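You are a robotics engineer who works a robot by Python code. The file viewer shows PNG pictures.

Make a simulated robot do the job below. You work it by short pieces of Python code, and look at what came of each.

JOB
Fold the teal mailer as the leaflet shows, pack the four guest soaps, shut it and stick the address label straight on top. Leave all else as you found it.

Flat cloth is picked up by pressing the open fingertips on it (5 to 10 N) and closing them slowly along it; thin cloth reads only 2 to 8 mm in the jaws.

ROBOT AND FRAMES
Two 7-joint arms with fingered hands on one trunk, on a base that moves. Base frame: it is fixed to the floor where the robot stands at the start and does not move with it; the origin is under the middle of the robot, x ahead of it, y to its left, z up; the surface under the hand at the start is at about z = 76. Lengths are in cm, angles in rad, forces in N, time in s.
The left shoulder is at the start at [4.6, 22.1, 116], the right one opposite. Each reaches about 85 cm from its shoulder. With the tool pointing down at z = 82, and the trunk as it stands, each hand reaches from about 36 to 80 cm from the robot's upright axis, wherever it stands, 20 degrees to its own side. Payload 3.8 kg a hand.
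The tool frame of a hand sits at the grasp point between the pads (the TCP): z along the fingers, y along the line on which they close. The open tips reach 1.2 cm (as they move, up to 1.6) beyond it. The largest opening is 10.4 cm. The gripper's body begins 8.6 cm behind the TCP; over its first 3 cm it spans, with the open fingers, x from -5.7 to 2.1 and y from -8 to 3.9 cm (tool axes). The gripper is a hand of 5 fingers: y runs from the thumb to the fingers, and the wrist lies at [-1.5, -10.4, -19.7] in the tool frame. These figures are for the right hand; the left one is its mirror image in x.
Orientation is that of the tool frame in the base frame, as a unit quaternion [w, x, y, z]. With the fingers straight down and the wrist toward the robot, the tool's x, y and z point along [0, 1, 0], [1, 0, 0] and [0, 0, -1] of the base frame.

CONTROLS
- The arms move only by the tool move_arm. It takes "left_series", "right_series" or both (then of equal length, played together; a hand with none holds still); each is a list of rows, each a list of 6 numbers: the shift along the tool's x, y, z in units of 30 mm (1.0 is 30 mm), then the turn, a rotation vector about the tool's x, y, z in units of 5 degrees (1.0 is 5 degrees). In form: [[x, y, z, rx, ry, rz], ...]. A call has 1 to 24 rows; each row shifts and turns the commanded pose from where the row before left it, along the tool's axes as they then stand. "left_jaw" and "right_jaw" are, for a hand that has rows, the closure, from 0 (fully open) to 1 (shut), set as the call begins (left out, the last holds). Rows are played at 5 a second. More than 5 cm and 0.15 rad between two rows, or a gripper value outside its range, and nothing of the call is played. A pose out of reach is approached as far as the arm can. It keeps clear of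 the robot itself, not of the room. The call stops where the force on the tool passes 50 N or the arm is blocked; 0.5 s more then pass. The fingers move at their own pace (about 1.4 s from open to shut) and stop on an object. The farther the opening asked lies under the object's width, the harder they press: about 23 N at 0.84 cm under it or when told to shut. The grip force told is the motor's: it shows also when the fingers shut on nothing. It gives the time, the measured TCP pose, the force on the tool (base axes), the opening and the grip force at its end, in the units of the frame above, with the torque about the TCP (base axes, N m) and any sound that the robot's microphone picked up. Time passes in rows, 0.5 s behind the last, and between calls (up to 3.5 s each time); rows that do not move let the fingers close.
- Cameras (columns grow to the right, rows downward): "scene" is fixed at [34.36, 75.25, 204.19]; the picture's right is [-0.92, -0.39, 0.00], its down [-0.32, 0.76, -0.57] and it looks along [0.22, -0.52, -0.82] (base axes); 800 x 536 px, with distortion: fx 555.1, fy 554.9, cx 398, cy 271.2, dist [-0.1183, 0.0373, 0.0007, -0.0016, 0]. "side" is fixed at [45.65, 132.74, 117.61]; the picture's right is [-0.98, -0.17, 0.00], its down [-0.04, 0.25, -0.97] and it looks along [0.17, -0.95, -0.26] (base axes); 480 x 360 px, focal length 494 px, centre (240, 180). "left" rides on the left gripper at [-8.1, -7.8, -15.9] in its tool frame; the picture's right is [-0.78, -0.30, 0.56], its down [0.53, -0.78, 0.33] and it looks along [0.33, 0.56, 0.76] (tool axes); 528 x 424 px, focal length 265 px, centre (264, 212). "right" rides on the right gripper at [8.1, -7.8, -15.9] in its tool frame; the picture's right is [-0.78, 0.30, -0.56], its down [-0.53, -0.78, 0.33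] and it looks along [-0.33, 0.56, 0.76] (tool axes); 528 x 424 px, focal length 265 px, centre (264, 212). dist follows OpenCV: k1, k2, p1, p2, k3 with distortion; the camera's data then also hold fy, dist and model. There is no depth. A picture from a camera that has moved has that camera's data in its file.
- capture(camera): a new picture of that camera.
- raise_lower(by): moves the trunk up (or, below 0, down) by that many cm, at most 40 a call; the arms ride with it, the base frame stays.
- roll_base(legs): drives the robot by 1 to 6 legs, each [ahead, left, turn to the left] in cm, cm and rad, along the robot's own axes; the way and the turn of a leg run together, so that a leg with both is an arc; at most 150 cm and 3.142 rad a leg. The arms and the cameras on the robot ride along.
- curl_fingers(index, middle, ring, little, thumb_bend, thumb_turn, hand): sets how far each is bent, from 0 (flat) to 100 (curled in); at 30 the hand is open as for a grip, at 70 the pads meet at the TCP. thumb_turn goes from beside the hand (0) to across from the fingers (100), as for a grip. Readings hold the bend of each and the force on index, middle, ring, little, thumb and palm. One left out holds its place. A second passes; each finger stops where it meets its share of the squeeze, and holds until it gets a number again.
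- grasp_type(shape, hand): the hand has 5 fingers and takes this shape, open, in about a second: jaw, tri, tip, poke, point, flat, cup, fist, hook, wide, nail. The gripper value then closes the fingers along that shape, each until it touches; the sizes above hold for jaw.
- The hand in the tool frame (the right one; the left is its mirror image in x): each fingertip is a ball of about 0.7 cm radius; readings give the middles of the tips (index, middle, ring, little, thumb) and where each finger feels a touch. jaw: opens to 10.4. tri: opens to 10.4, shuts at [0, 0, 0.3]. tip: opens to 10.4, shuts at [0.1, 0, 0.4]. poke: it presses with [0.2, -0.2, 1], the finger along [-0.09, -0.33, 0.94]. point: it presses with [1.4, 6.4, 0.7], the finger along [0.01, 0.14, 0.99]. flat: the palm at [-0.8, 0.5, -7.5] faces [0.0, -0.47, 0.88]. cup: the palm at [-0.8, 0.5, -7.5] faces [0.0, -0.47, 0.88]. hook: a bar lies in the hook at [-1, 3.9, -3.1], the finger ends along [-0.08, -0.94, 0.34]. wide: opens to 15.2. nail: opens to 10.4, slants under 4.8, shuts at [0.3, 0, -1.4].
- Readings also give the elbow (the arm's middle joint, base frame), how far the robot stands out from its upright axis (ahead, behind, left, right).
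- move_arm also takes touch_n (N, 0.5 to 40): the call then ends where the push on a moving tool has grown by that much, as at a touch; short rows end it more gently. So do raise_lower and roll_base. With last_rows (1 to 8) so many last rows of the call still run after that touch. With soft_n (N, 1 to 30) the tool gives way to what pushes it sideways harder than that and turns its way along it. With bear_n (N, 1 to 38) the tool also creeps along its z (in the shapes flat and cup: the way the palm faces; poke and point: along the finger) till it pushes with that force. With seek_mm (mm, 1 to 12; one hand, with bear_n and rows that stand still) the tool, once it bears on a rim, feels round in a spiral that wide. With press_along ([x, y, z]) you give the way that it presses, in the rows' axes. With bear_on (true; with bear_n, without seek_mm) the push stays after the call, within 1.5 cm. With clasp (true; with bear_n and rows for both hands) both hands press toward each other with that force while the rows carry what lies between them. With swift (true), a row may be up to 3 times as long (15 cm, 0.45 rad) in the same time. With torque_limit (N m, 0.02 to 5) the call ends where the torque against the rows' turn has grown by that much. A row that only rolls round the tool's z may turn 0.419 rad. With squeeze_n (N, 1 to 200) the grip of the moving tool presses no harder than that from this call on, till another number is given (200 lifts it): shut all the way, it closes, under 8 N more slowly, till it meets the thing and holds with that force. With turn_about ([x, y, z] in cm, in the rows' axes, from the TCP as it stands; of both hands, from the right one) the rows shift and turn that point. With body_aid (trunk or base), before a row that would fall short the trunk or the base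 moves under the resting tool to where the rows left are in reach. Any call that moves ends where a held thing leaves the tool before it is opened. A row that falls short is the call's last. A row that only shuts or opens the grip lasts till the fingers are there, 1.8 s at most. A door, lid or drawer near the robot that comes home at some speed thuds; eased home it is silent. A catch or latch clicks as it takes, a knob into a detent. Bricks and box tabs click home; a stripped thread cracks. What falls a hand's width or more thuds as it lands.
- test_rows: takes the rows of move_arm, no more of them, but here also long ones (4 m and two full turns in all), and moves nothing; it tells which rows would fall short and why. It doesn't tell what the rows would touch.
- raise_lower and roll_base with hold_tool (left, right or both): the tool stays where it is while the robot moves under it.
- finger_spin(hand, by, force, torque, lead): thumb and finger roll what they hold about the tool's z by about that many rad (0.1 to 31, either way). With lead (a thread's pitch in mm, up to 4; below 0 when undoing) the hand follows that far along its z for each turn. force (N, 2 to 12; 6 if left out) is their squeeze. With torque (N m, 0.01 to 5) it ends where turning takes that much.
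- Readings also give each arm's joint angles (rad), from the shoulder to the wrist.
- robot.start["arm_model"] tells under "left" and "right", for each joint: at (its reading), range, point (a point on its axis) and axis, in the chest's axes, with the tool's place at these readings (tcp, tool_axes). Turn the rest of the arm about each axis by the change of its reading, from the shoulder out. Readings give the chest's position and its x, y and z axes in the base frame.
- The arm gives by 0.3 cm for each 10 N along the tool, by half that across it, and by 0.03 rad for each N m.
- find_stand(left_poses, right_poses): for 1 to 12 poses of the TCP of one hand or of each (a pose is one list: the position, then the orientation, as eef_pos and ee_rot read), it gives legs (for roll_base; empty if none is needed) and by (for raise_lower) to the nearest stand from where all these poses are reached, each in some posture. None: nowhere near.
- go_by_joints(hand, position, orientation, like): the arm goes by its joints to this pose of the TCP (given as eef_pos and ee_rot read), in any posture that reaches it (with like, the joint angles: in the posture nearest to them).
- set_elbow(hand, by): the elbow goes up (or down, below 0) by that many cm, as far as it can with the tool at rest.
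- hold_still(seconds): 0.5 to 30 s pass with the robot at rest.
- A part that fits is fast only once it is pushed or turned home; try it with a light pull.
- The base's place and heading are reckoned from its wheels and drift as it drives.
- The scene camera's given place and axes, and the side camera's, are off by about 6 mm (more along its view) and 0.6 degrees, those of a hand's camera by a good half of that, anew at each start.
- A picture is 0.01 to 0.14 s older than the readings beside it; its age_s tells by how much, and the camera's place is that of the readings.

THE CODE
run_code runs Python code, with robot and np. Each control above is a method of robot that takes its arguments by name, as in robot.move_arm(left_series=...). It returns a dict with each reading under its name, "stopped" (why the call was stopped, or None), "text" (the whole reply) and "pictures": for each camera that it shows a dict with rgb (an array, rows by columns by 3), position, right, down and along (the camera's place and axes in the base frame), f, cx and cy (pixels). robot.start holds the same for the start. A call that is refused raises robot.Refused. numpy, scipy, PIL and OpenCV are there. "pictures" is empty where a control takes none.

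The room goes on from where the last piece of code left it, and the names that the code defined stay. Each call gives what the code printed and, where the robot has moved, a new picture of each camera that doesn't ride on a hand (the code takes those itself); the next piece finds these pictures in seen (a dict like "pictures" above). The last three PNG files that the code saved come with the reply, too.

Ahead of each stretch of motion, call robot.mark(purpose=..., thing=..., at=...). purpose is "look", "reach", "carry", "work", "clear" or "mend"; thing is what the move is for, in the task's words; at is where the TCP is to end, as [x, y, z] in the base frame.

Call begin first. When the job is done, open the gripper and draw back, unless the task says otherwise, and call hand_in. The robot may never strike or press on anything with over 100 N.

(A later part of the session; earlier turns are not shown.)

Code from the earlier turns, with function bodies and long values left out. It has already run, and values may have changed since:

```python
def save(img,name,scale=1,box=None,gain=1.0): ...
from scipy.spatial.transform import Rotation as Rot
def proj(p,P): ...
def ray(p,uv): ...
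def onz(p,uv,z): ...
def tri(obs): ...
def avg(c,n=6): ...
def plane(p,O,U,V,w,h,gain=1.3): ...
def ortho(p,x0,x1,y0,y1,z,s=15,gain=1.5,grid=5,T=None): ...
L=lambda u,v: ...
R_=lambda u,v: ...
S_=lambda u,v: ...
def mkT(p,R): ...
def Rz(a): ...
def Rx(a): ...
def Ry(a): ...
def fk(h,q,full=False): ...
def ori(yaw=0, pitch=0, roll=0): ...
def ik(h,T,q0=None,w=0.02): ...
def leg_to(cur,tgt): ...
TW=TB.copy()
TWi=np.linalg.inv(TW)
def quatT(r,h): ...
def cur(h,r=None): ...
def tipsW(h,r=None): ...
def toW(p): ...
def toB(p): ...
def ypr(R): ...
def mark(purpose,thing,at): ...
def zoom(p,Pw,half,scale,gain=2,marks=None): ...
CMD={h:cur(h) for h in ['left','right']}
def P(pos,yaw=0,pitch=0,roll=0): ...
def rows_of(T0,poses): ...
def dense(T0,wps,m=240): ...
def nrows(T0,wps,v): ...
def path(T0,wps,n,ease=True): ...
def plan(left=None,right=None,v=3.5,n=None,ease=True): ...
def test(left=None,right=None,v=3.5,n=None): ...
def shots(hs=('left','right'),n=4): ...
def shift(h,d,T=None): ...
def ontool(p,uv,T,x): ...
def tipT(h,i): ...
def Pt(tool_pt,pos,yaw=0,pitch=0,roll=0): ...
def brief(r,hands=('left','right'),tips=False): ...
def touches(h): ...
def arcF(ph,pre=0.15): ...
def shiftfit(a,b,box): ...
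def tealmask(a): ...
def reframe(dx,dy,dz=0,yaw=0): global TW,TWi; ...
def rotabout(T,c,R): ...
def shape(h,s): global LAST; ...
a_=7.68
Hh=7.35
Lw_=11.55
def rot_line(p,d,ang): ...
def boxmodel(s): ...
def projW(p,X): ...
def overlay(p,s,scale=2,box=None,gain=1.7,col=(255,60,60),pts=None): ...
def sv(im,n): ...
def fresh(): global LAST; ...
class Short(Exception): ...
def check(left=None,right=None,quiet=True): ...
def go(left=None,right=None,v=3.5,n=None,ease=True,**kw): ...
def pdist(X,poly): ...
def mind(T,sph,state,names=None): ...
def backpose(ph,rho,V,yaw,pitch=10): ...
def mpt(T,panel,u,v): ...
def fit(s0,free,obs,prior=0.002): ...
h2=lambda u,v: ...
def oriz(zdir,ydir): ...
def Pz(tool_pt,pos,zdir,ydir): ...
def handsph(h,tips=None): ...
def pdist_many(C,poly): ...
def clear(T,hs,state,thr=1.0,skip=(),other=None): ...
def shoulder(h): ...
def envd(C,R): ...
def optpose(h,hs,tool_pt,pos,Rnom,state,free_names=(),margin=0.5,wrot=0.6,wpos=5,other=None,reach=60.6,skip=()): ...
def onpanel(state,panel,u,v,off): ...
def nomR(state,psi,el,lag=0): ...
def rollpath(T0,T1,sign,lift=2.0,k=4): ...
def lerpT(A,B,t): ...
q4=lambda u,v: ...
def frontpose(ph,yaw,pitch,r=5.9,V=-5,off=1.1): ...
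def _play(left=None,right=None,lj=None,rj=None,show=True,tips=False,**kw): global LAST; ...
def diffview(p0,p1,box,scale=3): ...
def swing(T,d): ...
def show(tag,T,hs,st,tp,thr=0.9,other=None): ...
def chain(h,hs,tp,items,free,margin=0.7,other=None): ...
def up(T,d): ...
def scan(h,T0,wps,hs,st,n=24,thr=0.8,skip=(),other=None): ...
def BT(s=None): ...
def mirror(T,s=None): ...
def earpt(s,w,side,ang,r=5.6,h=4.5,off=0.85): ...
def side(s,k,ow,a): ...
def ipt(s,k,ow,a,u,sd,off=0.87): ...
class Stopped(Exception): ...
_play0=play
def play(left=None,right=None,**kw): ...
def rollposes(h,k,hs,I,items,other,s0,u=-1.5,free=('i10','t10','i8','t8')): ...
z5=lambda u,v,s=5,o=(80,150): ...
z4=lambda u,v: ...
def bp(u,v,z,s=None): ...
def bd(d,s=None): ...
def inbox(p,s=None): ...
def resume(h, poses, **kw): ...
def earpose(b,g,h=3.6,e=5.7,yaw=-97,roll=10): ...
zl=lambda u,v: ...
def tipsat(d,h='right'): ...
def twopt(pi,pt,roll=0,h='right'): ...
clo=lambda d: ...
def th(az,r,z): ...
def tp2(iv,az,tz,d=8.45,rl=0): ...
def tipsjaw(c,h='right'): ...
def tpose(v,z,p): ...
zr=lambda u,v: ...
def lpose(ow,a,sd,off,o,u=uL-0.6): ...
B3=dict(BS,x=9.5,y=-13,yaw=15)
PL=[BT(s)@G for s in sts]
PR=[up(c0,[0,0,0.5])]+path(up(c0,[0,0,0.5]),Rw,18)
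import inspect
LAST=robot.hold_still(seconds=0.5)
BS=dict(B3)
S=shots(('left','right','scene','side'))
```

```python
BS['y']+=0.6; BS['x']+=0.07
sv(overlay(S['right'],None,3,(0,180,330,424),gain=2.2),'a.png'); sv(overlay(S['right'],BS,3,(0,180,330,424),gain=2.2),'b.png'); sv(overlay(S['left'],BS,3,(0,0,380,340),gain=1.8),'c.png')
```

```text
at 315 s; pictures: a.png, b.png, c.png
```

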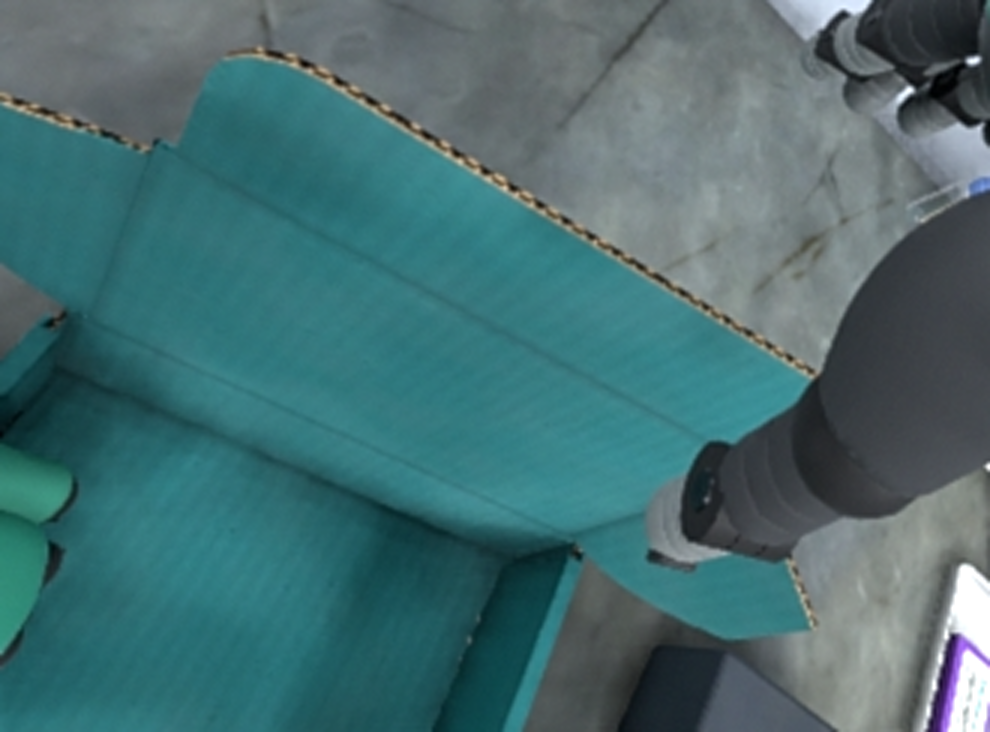

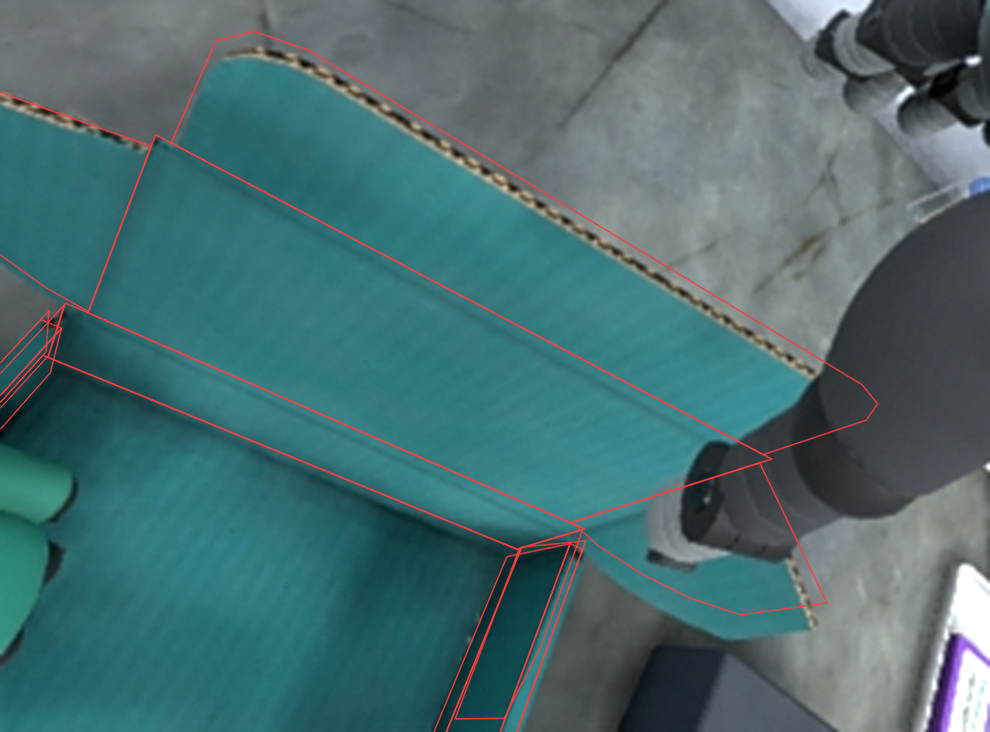

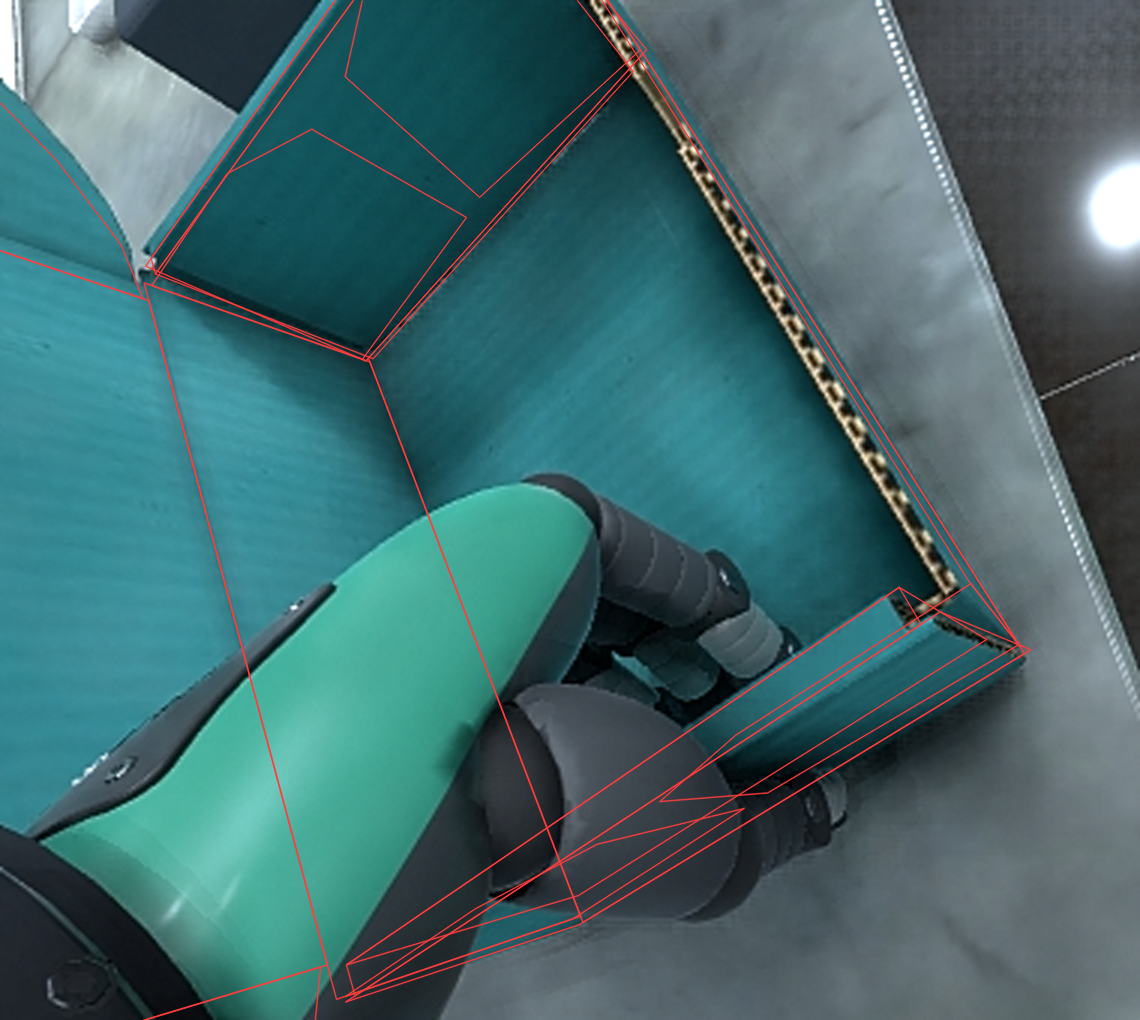

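```python
l0=a_+Hh; l1=l0+15.1
R3=lambda x,y:(x/3,180+y/3); L3=lambda x,y:(x/3,y/3)
obsR=[(S['right'],('lid',l1,10.75,0),R3(158,142)),(S['right'],('lid',l0,10.75,0),R3(85,317)),(S['right'],('lid',l0,-10.75,0),R3(575,538)),
      (S['right'],('duR',l0+12.2,-17.2,0),R3(816,629)),(S['right'],('floor',a_-0.1,-10.9,0.08),R3(510,560)),(S['right'],('tuck',l1+6.85,8.6,0),R3(275,52))]
obsL=[(S['left'],('lid',l0,-10.75,0),L3(143,290)),(S['left'],('front',-a_-Hh,Lw_,0),L3(955,592)),(S['left'],('spL',-7.5,19.9,0),L3(892,598)),(S['left'],('floor',a_-0.1,-10.9,0.08),L3(372,355)),(S['left'],('spR',7.5,-19.2,0),L3(145,250))]
s1=fit(BS,['x','y','yaw','lid','duR'],obsR)
s2=fit(BS,['x','y','yaw','front'],obsL)
s3=fit(BS,['x','y','yaw','lid','duR','front','back'],obsR+obsL)
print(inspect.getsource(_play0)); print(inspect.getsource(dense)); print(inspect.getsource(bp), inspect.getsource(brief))
```

```text
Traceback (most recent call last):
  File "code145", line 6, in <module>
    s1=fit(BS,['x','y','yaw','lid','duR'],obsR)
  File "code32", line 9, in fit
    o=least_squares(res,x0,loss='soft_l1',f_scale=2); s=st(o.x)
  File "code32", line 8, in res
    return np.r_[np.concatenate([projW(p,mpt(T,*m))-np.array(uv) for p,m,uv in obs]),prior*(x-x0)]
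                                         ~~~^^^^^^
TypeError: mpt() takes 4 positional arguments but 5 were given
at 315 s; pictures: none, as the robot has not moved
```

```python
obsR=[(p,m[:3],uv) for p,m,uv in obsR]; obsL=[(p,m[:3],uv) for p,m,uv in obsL]
s1=fit(BS,['x','y','yaw','lid','duR'],obsR)
s2=fit(BS,['x','y','yaw','front'],obsL)
s3=fit(BS,['x','y','yaw','lid','duR','front','back'],obsR+obsL)
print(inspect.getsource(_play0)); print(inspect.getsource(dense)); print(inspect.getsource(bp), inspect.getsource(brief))
```

```text
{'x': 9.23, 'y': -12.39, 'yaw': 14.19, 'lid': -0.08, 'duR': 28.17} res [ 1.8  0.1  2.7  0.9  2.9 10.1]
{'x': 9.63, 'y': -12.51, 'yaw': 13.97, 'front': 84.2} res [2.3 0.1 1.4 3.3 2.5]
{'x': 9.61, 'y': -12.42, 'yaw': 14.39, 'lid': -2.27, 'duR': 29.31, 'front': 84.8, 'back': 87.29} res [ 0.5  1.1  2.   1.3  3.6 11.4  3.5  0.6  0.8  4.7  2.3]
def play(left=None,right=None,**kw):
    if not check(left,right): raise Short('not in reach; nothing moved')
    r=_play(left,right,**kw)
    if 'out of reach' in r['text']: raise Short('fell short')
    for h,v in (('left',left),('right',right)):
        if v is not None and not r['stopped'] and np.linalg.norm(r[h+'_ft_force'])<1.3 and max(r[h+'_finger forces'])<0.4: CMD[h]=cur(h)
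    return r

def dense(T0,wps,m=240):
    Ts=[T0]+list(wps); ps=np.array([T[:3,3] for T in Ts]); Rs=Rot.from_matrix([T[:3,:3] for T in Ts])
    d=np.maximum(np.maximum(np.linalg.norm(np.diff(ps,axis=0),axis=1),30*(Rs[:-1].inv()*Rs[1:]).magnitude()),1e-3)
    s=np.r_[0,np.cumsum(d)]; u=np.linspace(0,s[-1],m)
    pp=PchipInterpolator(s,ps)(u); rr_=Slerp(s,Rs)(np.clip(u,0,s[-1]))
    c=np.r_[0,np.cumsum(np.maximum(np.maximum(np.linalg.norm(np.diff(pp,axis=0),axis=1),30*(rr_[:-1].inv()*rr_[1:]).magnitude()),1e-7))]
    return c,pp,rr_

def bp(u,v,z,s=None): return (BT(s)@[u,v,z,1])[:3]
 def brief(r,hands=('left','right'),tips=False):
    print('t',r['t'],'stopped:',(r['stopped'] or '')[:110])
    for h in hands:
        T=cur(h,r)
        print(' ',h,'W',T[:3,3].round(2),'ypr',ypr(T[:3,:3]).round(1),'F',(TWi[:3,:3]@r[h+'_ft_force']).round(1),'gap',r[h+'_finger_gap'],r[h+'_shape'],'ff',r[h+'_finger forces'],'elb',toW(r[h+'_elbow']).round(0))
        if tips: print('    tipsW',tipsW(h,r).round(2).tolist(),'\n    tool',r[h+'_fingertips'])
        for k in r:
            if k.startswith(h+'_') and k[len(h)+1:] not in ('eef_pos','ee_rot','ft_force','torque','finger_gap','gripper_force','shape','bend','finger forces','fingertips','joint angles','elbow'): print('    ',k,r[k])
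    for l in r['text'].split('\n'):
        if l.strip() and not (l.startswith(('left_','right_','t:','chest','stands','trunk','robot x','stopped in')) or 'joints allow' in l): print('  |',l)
at 315 s; pictures: none, as the robot has not moved
```

```python
BS.update(x=9.45,y=-12.42,yaw=14.3,back=86,lid=-1,front=85,duR=28)
mark('reach','tuck flap of the teal mailer',onpanel(BS,'tuck',l1+4.6,-3,0))
shape('right','tip'); CMD['right']=cur('right')
PP=np.array([0,-0.07,0.35])
def tuckpose(tau,pitch,e=4.6,v=-3,s=None):
    s=dict(s or BS); s['tuck']=tau
    return Pt(PP,onpanel(s,'tuck',l1+e,v,0),BS['yaw'],pitch,0),s
oth=(cur('left'),handsph('left'))
for tau,pi in ((0,15),(15,35),(30,47),(50,60),(75,75),(105,88)):
    T,s=tuckpose(tau,pi)
    print(tau,T[:3,3].round(1),clear(T,handsph('right',tipsat(1.55)),s,0.8,other=oth),round(np.linalg.norm((T@[-1.5,-10.4,-19.7,1])[:3]-shoulder('right')),1))
```

```text
t 315.5 stopped: 
  right W [ 20.22 -11.88  33.12] ypr [15.5  8.2 -2.9] F [-0.5 -0.4  0.1] gap 9.73 tip ff [0.0, 0.0, 0.0, 0.0, 0.0, 0.0] elb [-14. -32.  33.]
    tipsW [[25.77, -10.24, 33.71], [19.55, -12.76, 37.67], [19.6, -14.55, 38.13], [19.5, -15.62, 38.7], [14.61, -13.47, 32.23]] 
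    tool [[0.07, 5.81, 0.24], [-0.89, -0.23, -4.59], [-2.65, -0.6, -5.02], [-3.68, -0.91, -5.59], [0.02, -5.9, 0.05]]
0 [ 19.8 -12.9  27.5] {'tuck': 't10 -0.2'} 48.6
15 [ 18.5 -13.2  27.4] {'tuck': 't10 -0.2'} 42.6
30 [ 17.3 -13.5  27. ] {'tuck': 't10 -0.2'} 40.3
50 [ 16.  -13.8  26.1] {'tuck': 't10 -0.1'} 39.8
75 [ 14.9 -14.1  24.3] {'tuck': 't10 -0.1'} 42.5
105 [ 14.7 -14.2  21.9] {'tuck': 't10 -0.2'} 47.6
at 316 s; pictures: scene, side
```

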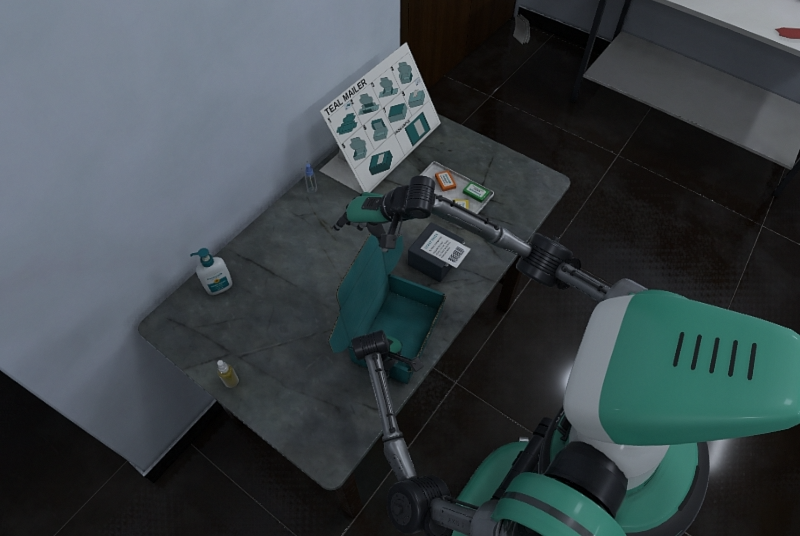

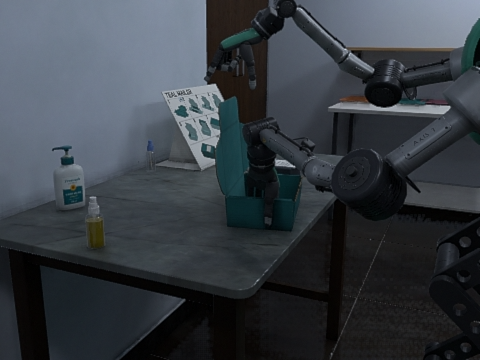

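```python
T0,_=tuckpose(0,15)
r=go(right=[T0],n=5,rj=0.55)
r=play(right=[CMD['right']]*4,rj=1.0)
brief(r,('right',),True)
S=shots(('right',)); sv(overlay(S['right'],BS,2,gain=2.0),'a.png')
```

```text
t 319.2 stopped: 
  right W [ 19.6  -13.07  27.55] ypr [14.3 14.7 -0.1] F [ 0.3 -0.  -0.1] gap 4.21 tip ff [0.1, 0.1, 0.1, 0.0, 0.1, 0.0] elb [-17. -35.  27.]
t 322.6 stopped: 
  right W [ 19.59 -13.04  27.54] ypr [14.1 14.7 -0.1] F [-0.7 -0.1  0.1] gap 0.01 tip ff [20.8, 0.0, 0.1, 0.0, 21.0, 0.1] elb [-17. -35.  27.]
     right_mean force [-0.09, -0.06, 0.04]
     right_touch [[0.18, -0.09, 0.28], None, None, None, [-0.02, -0.42, 0.33]]
t 322.6 stopped: 
  right W [ 19.59 -13.04  27.54] ypr [14.1 14.7 -0.1] F [-0.7 -0.1  0.1] gap 0.01 tip ff [20.8, 0.0, 0.1, 0.0, 21.0, 0.1] elb [-17. -35.  27.]
    tipsW [[19.93, -12.72, 27.35], [18.2, -14.34, 33.25], [17.99, -16.03, 33.63], [18.14, -17.25, 34.14], [18.85, -13.2, 27.16]] 
    tool [[0.23, 0.34, 0.29], [-0.93, -0.16, -5.94], [-2.52, -0.66, -6.47], [-3.74, -0.68, -7.0], [0.03, -0.83, 0.18]]
     right_mean force [-0.09, -0.06, 0.04]
     right_touch [[0.18, -0.09, 0.28], None, None, None, [-0.02, -0.42, 0.33]]
at 323 s; pictures: scene, side, a.png
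```

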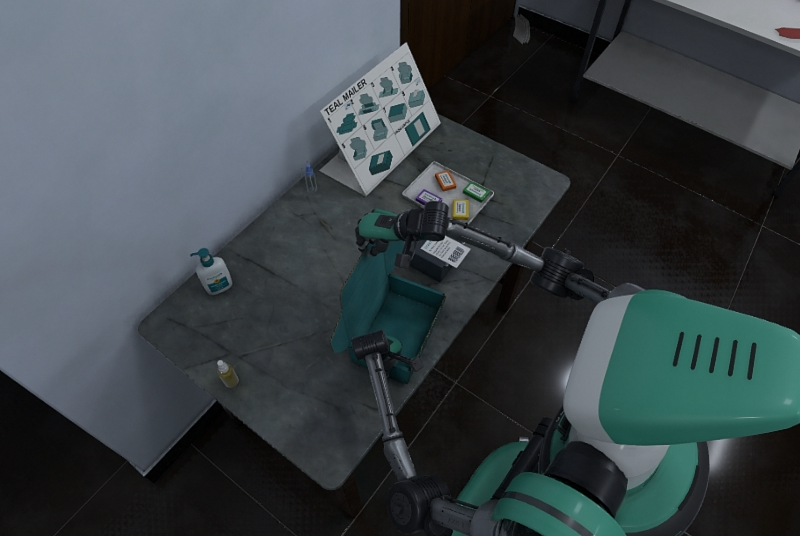

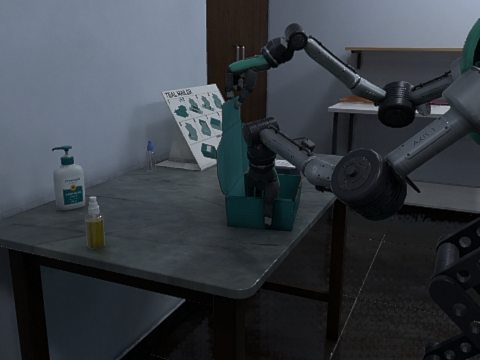

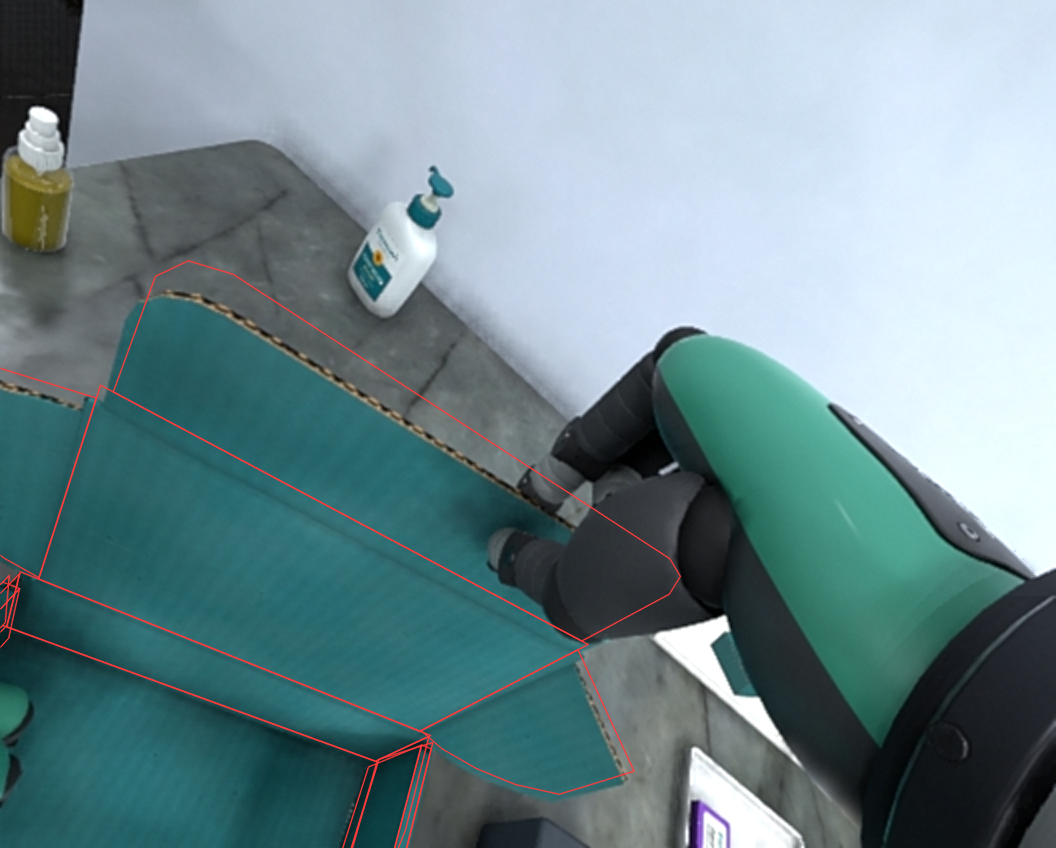

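```python
PP=np.array([0.1,-0.25,0.3])
pw=(cur('right')@np.r_[PP,1])[:3]; print(inbox(pw,BS))
sL=dict(BS,lid=0); cr=onpanel(sL,'lid',l1,-3,0); print(inbox(cr,BS))
vv=inbox(pw,BS)[1]; e_=np.linalg.norm((inbox(pw,BS)-inbox(cr,BS))[[0,2]]); print(vv,e_)
ARC=[(15,33),(30,46),(50,60),(75,76),(92,85),(110,92)]
TA=[tuckpose(t,p,e_,vv,sL)[0] for t,p in ARC]
mark('work','tuck flap of the teal mailer',TA[-1][:3,3])
r=go(right=TA[:3],n=9)
brief(r,('right',),True)
S=shots(('right',)); sv(overlay(S['right'],dict(sL,tuck=50),2,gain=2.0),'a.png')
```

```text
[ 9.50974934 -3.00681999 26.98617431]
[ 9.24603284 -3.         22.39531293]
-3.00681999300994 4.598429586736516
t 324.9 stopped: 
  right W [ 15.78 -14.07  26.43] ypr [14.1 59.9  0.5] F [-0.1 -3.   2. ] gap 0.01 tip ff [24.6, 0.1, 0.0, 0.1, 23.8, 0.0] elb [-31. -37.  15.]
     right_touch [[0.22, 0.0, 0.24], None, None, None, [0.08, -0.4, 0.41]]
t 324.9 stopped: 
  right W [ 15.78 -14.07  26.43] ypr [14.1 59.9  0.5] F [-0.1 -3.   2. ] gap 0.01 tip ff [24.6, 0.1, 0.0, 0.1, 23.8, 0.0] elb [-31. -37.  15.]
    tipsW [[16.13, -13.75, 26.58], [10.95, -16.27, 29.26], [10.77, -17.95, 29.2], [10.45, -19.27, 29.39], [15.52, -14.1, 25.62]] 
    tool [[0.23, 0.34, 0.29], [-0.93, -0.16, -5.94], [-2.52, -0.5, -6.42], [-3.72, -0.64, -7.07], [0.03, -0.83, 0.18]]
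     right_touch [[0.22, 0.0, 0.24], None, None, None, [0.08, -0.4, 0.41]]
at 325 s; pictures: scene, side, a.png
```

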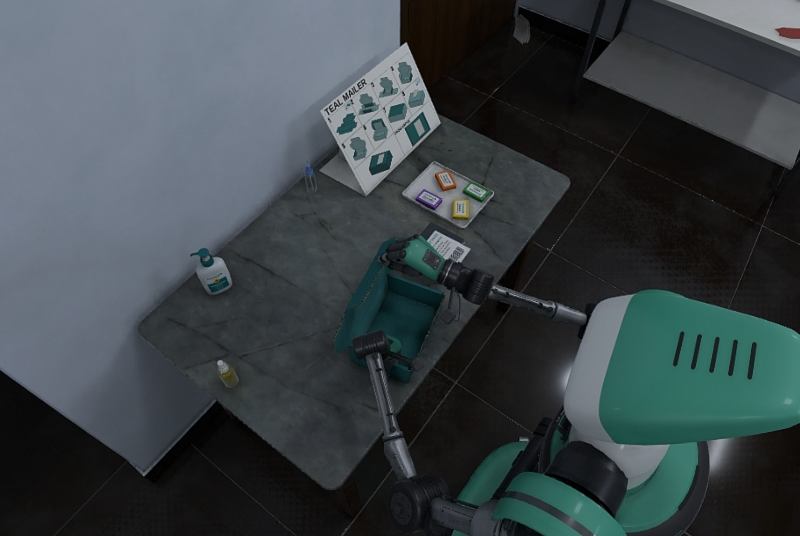

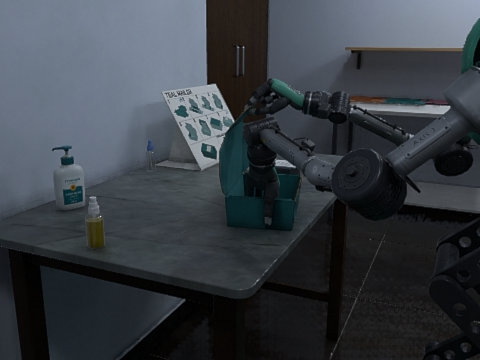

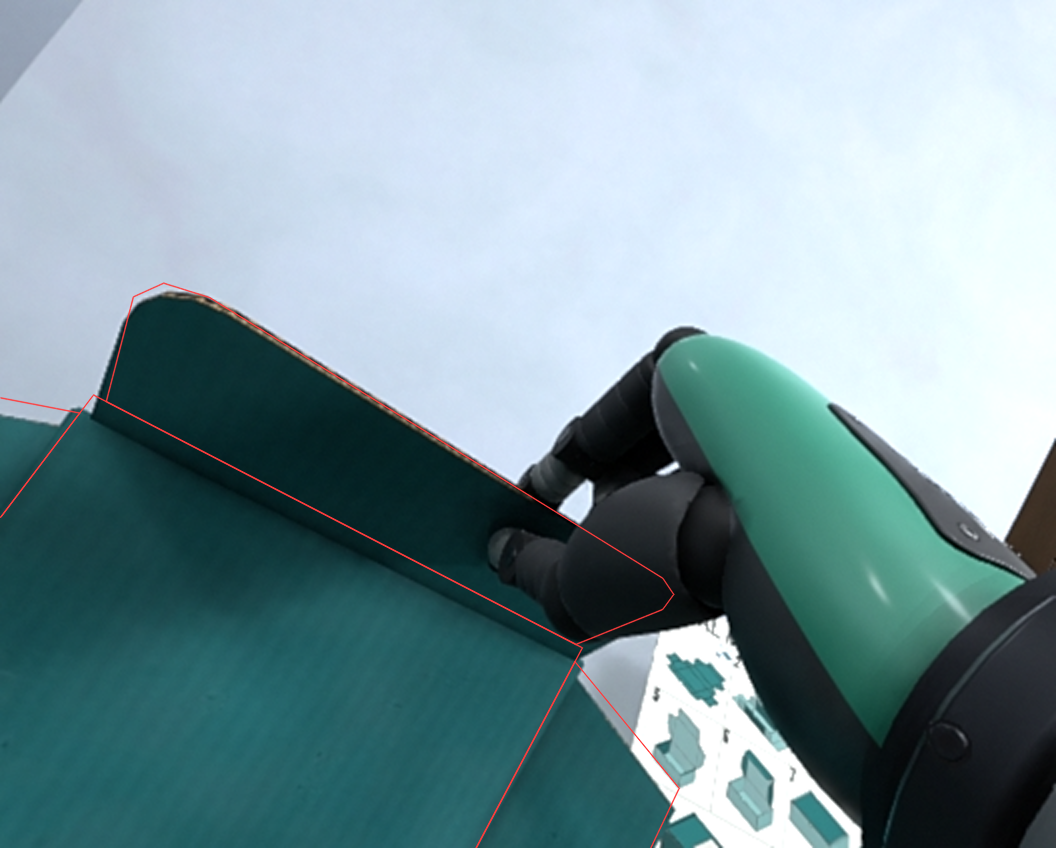

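```python
r=go(right=TA[3:],n=8)
brief(r,('right',),True)
S=shots(('right','side')); sv(overlay(S['right'],dict(sL,tuck=110),2,gain=2.0),'a.png'); sv(overlay(S['side'],dict(sL,tuck=110),5,(190,60,350,250),gain=2.0),'b.png')
```

```text
(right off plan by 0.51)
t 327.0 stopped: 
  right W [ 14.43 -14.28  22.05] ypr [14.3 92.9  0.1] F [ 0.2 -2.6  6.4] gap 0.01 tip ff [24.8, 0.1, 0.0, 0.0, 18.7, 0.1] elb [-37. -21.  12.]
     right_touch [[0.17, 0.09, 0.35], None, None, None, [0.04, -0.2, 0.22]]
t 327.0 stopped: 
  right W [ 14.43 -14.28  22.05] ypr [14.3 92.9  0.1] F [ 0.2 -2.6  6.4] gap 0.01 tip ff [24.8, 0.1, 0.0, 0.0, 18.7, 0.1] elb [-37. -21.  12.]
    tipsW [[14.74, -13.94, 22.48], [8.92, -16.65, 21.59], [8.86, -18.3, 21.22], [8.54, -19.63, 21.05], [14.69, -14.24, 21.4]] 
    tool [[0.26, 0.41, 0.41], [-0.93, -0.16, -5.94], [-2.52, -0.5, -6.42], [-3.72, -0.64, -7.07], [-0.02, -0.66, 0.23]]
     right_touch [[0.17, 0.09, 0.35], None, None, None, [0.04, -0.2, 0.22]]
at 327 s; pictures: scene, side, a.png, b.png
```

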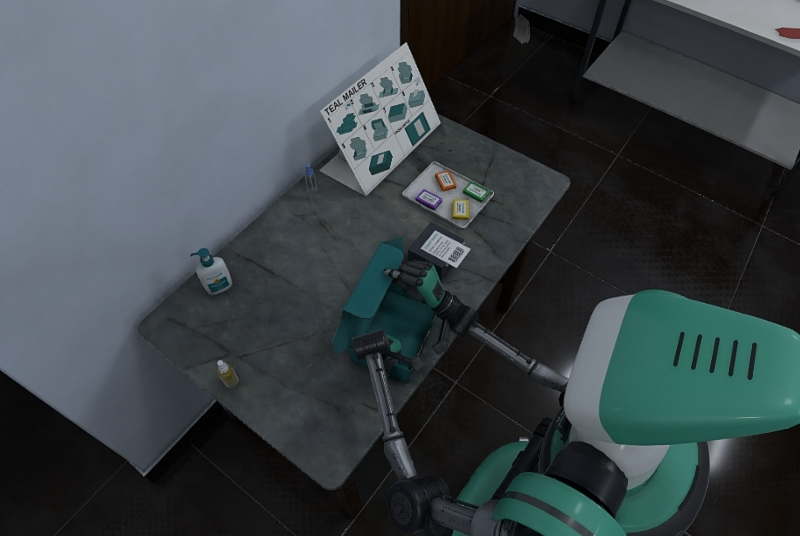

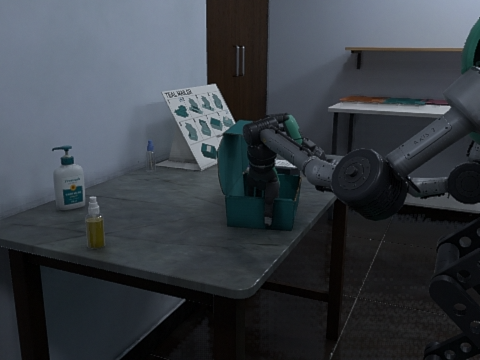

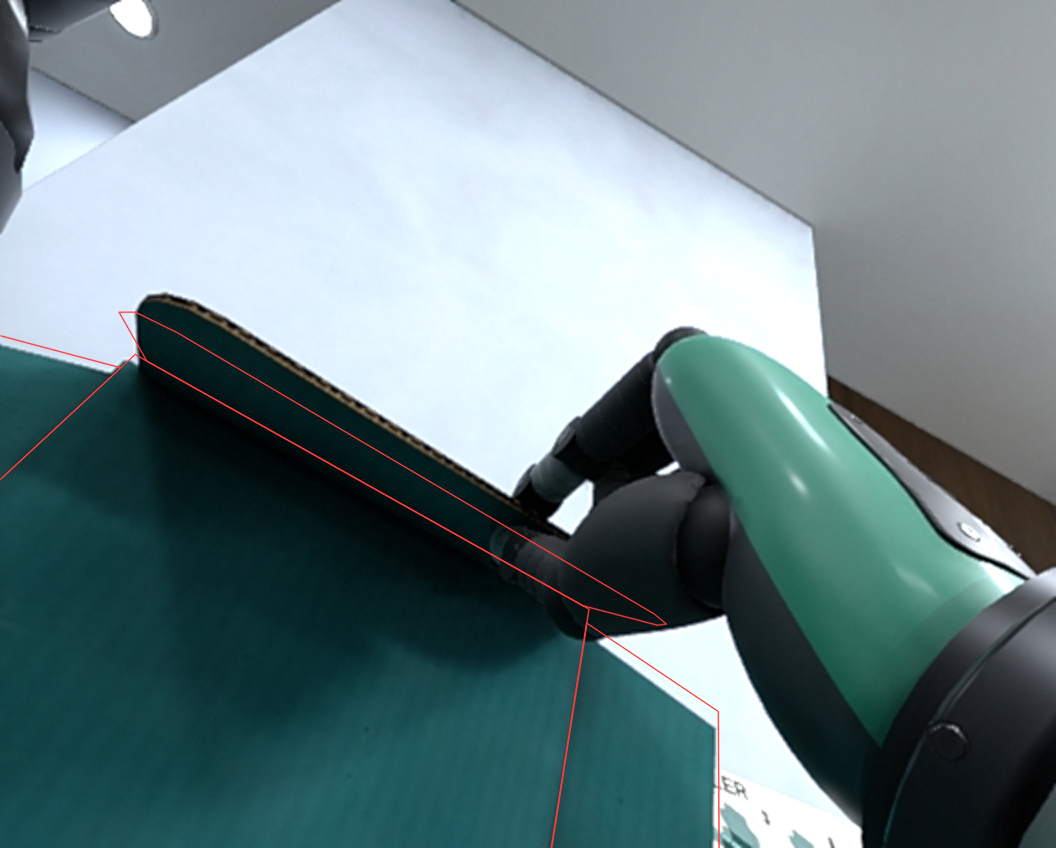

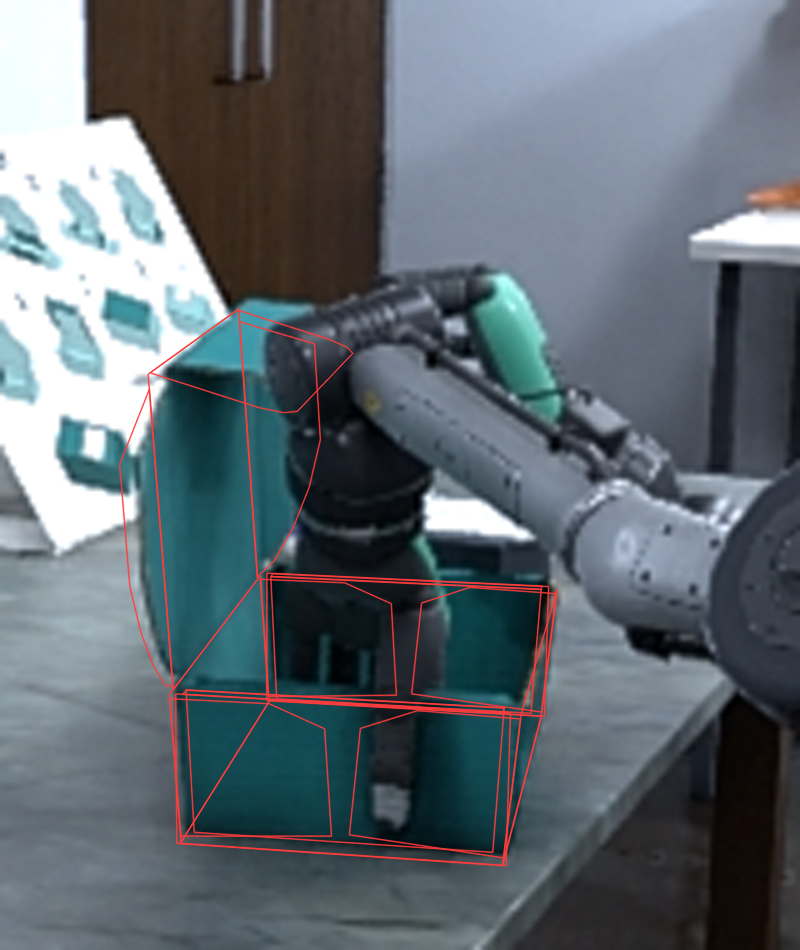

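```python
S=shots(('scene',),8)
sv(ortho(S['scene'],5,45,-75,-28,2.0,s=22,gain=1.5,T=TW),'a.png')
sv(overlay(S['scene'],None,8,(395,150,505,290),gain=1.5),'b.png')
print([ (k,LAST[k]) for k in LAST if not k.startswith(('left','right')) and k not in ('text','pictures')])
print(TW.round(3)); print(shoulder('left'),shoulder('right'))
```

```text
[('stopped', None), ('t', 327.0), ('trunk travel left (down, up)', [-24.0, 21.6]), ('robot x, y, heading', [8.4, 34.88, -0.243]), ('stands out', [62.5, 35.5, 33.8, 33.2]), ('chest position', [8.33, 35.01, 116.73]), ('chest axes', [[0.962, -0.2443, -0.1215], [0.2461, 0.9692, -0.0004], [0.1179, -0.0295, 0.9926]])]
[[ 0.965  0.263  0.    54.367]
 [-0.263  0.965  0.    26.775]
 [ 0.     0.     1.    76.   ]
 [ 0.     0.     0.     1.   ]]
[-43.02927361  18.00012827  40.238805  ] [-42.25596399 -26.19120217  40.256485  ]
at 327 s; pictures: a.png, b.png
```

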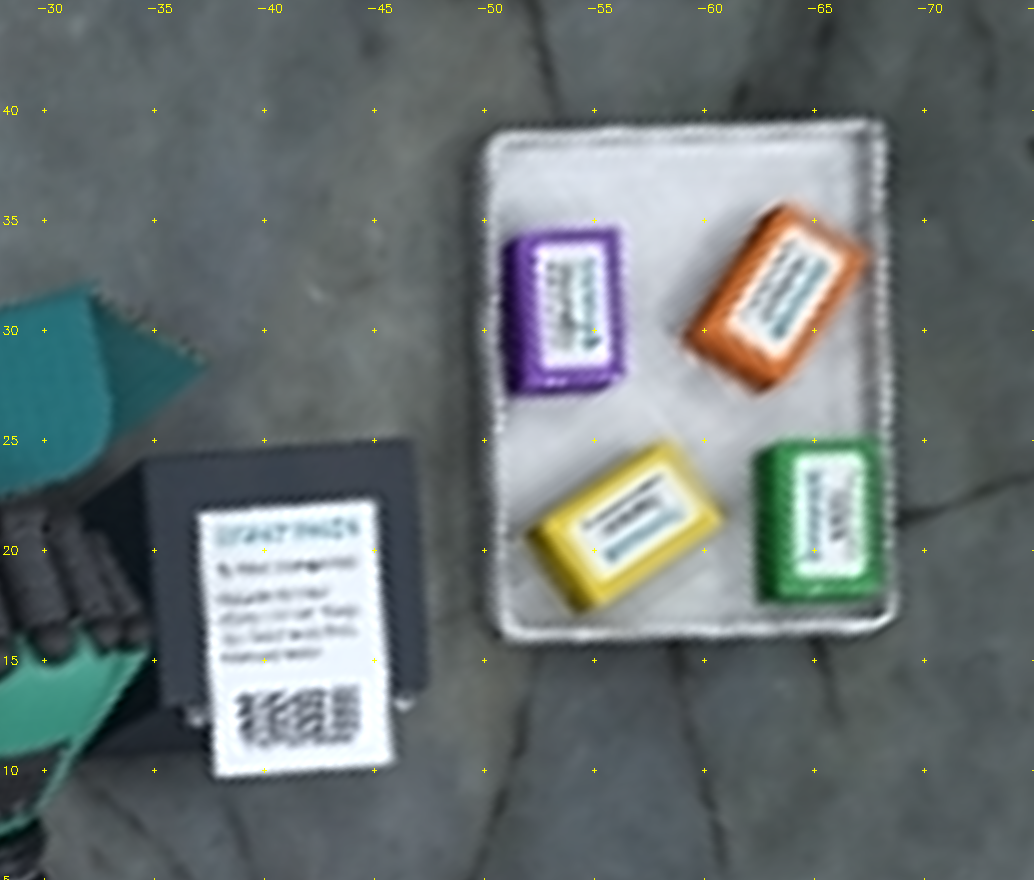

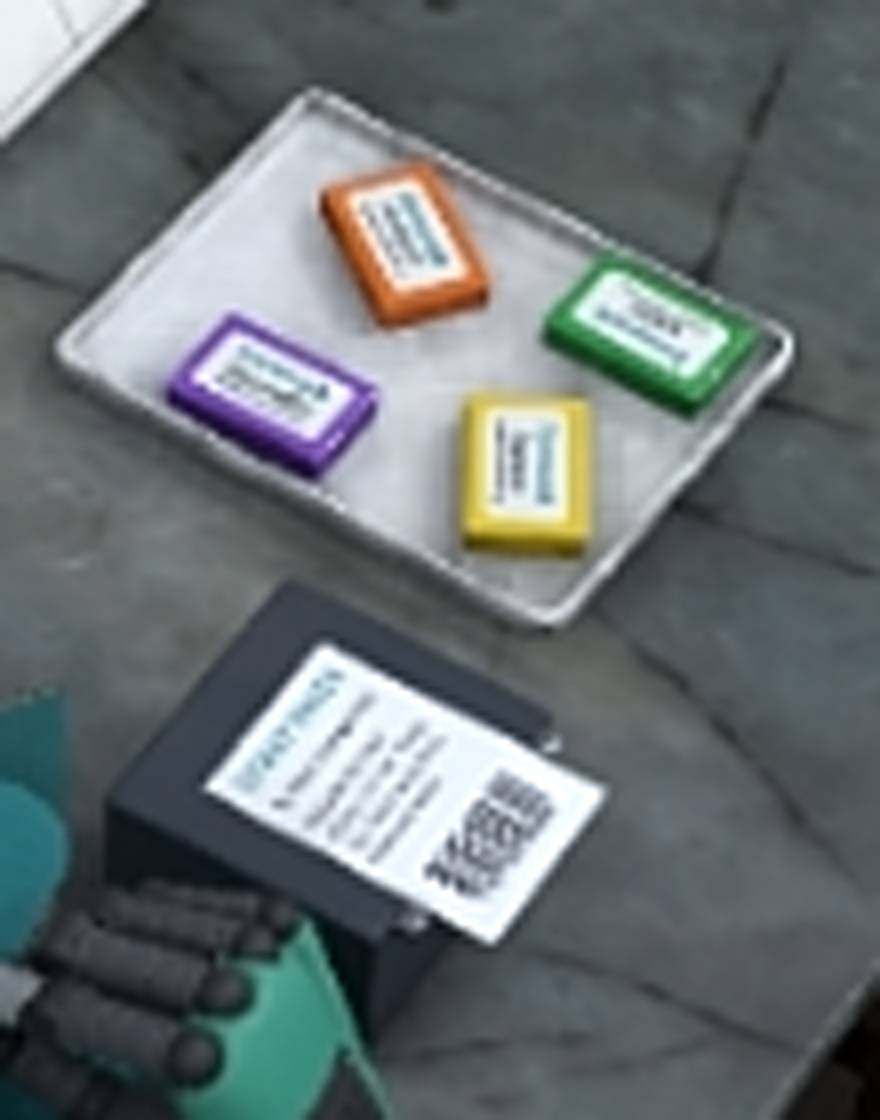

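```python
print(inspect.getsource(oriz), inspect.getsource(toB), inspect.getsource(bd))
def baseT(r=None):
    x,y,h=(r or LAST)['robot x, y, heading']; return TWi@mkT([x,y,0],Rz(np.degrees(h)))
print(baseT().round(3))
def pq(T):
    B=TW@T; q=Rot.from_matrix(B[:3,:3]).as_quat(); return [float(x) for x in B[:3,3]]+[float(q[3]),float(q[0]),float(q[1]),float(q[2])]
def teststand(xyh,left=None,right=None):
    B0=baseT(); B1=mkT([xyh[0],xyh[1],B0[2,3]],Rz(xyh[2])); M=B0@np.linalg.inv(B1); kw={}
    if left: kw['left_poses']=[pq(M@T) for T in left]
    if right: kw['right_poses']=[pq(M@T) for T in right]
    r=robot.find_stand(**kw); return {k:r[k] for k in r if k in ('legs','by')} if isinstance(r,dict) else r
def flappose(h,phi,psi,lid,hh=10.5,e=4.3,tilt=0,s=None,pp=(0,-0.1,0.3)):
    k=1 if h=='left' else -1; n='L' if k>0 else 'R'; s=dict(s or BS); s['du'+n]=phi; s['lid']=lid
    p=onpanel(s,'du'+n,l0+hh,k*(10.75+e),0); c,si=np.cos(np.radians(psi)),np.sin(np.radians(psi))
    Rt=Ry(tilt)
    return Pz(pp,p,bd(Rt@np.array([si,-k*c,0]),s),bd(Rt@np.array([c,k*si,0]),s))
RP=[P([21.3,-56.7,1.7],33),P([31.8,-63.5,1.7],55,0,-8),P([31,-54.1,1.7],2),P([21.6,-65.6,1.9],0),
    P(bp(2.8,4,1.7),14.3),P(bp(2.8,-4,1.7),14.3),P(bp(-2.5,4.8,1.7),104),P(bp(-2.5,-3.8,1.7),104),
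    flappose('right',28,35,0),flappose('right',95,73,0),flappose('right',93,73,38,tilt=15)]
LP=[flappose('left',0,20,0),flappose('left',50,48,0),flappose('left',95,73,0),flappose('left',93,73,38,tilt=15)]
for st in ((-38,-35,13),(-41,-33,13),(-44,-31,13),(-38,-30,8)):
    print(st,teststand(st,LP,RP))
```

```text
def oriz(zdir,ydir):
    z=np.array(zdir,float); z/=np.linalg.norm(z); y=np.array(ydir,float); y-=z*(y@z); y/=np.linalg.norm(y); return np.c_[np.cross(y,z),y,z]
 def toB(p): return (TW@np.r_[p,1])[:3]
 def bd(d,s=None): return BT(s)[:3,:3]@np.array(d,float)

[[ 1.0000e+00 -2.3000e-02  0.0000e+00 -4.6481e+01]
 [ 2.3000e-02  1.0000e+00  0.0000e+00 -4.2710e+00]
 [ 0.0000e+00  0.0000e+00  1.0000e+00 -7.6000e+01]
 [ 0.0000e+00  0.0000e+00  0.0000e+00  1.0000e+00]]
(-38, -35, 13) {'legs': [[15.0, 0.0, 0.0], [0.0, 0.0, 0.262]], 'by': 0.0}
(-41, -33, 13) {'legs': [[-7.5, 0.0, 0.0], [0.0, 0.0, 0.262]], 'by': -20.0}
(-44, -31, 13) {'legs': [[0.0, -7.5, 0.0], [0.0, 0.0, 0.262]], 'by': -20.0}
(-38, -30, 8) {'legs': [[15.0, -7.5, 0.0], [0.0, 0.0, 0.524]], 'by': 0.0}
at 327 s; pictures: scene, side
```

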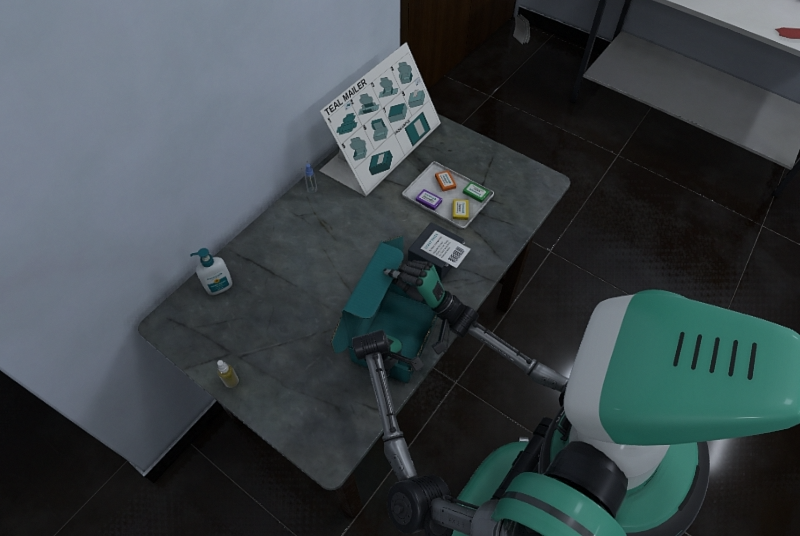

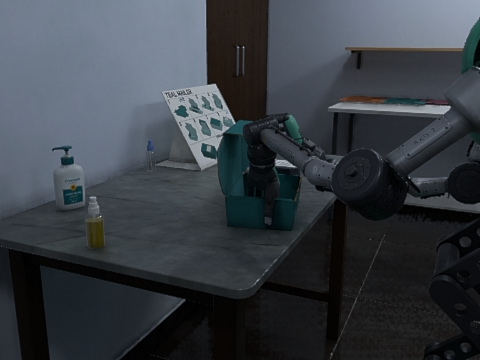

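```python
import json
print(json.dumps(robot.start['arm_model']['right']))
print(LAST['right_joint angles'],LAST['left_joint angles'])
st=(-38,-35,13)
for i,T in enumerate(RP): print('R',i,teststand(st,None,[T]))
for i,T in enumerate(LP): print('L',i,teststand(st,[T],None))
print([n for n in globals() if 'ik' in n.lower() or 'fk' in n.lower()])
```

```text
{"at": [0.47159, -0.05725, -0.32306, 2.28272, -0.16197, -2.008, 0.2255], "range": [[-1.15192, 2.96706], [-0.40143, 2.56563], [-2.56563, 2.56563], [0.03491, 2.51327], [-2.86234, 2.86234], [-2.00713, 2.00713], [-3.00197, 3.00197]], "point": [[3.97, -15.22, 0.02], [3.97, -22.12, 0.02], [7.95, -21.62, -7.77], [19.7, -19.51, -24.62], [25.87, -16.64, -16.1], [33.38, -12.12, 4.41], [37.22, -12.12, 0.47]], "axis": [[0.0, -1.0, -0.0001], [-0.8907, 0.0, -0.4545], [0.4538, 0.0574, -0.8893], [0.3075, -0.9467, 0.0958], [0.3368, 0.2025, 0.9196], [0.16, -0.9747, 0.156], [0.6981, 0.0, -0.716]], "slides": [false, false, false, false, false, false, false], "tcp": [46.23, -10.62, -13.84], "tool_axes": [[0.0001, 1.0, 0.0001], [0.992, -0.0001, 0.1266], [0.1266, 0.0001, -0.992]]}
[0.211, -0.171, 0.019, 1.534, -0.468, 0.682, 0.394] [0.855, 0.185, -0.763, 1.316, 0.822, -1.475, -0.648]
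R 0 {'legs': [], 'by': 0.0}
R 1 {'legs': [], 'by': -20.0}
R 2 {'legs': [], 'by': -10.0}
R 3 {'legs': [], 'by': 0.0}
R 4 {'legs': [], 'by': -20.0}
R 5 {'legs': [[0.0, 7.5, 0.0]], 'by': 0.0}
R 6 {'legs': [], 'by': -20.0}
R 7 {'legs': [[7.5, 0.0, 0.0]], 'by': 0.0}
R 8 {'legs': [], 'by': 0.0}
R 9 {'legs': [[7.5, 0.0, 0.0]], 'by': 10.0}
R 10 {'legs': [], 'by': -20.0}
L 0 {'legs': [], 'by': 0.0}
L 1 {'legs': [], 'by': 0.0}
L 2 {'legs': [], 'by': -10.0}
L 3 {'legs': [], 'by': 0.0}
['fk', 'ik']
at 327 s; pictures: scene, side
```

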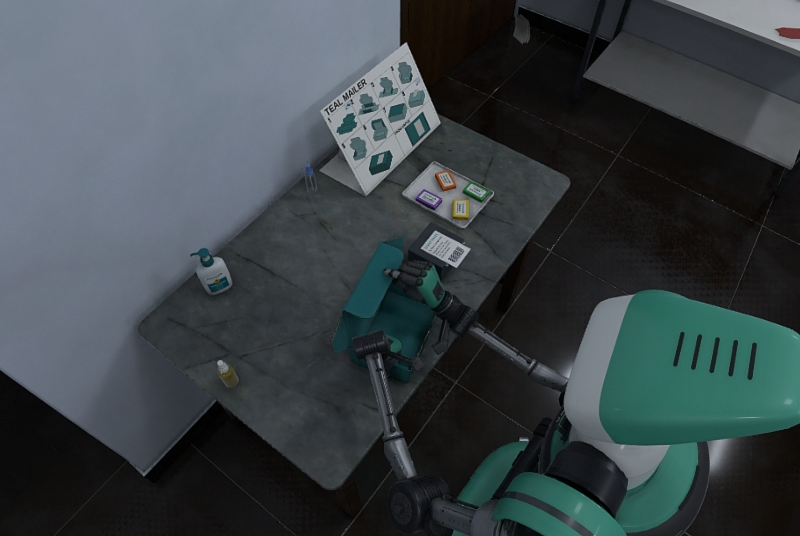

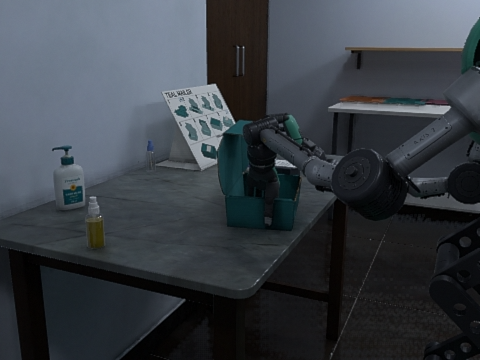

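```python
print(json.dumps(robot.start['arm_model']['left']))
```

```text
{"at": [0.5716, 0.74648, -0.03386, 2.34101, 0.77597, -1.91934, 0.54926], "range": [[-1.15192, 2.96706], [-0.40143, 2.56563], [-2.56563, 2.56563], [0.03491, 2.51327], [-2.86234, 2.86234], [-2.00713, 2.00713], [-3.00197, 3.00197]], "point": [[3.97, 15.2, 0.02], [3.97, 22.1, 0.03], [7.45, 28.05, -5.38], [18.1, 41.86, -16.46], [24.22, 38.1, -8.26], [31.7, 27.16, 9.68], [35.54, 27.16, 5.74]], "axis": [[0.0, -1.0, -0.0001], [0.841, 0.0, 0.5411], [-0.3972, -0.6791, 0.6173], [0.3388, -0.7336, -0.5891], [-0.3356, 0.4907, -0.8041], [-0.3738, -0.8529, -0.3645], [-0.6981, 0.0, 0.716]], "slides": [false, false, false, false, false, false, false], "tcp": [44.56, 25.66, -8.57], "tool_axes": [[0.0, 1.0, 0.0001], [0.992, 0.0, 0.1266], [0.1266, 0.0001, -0.992]]}
at 327 s; pictures: none, as the robot has not moved
```

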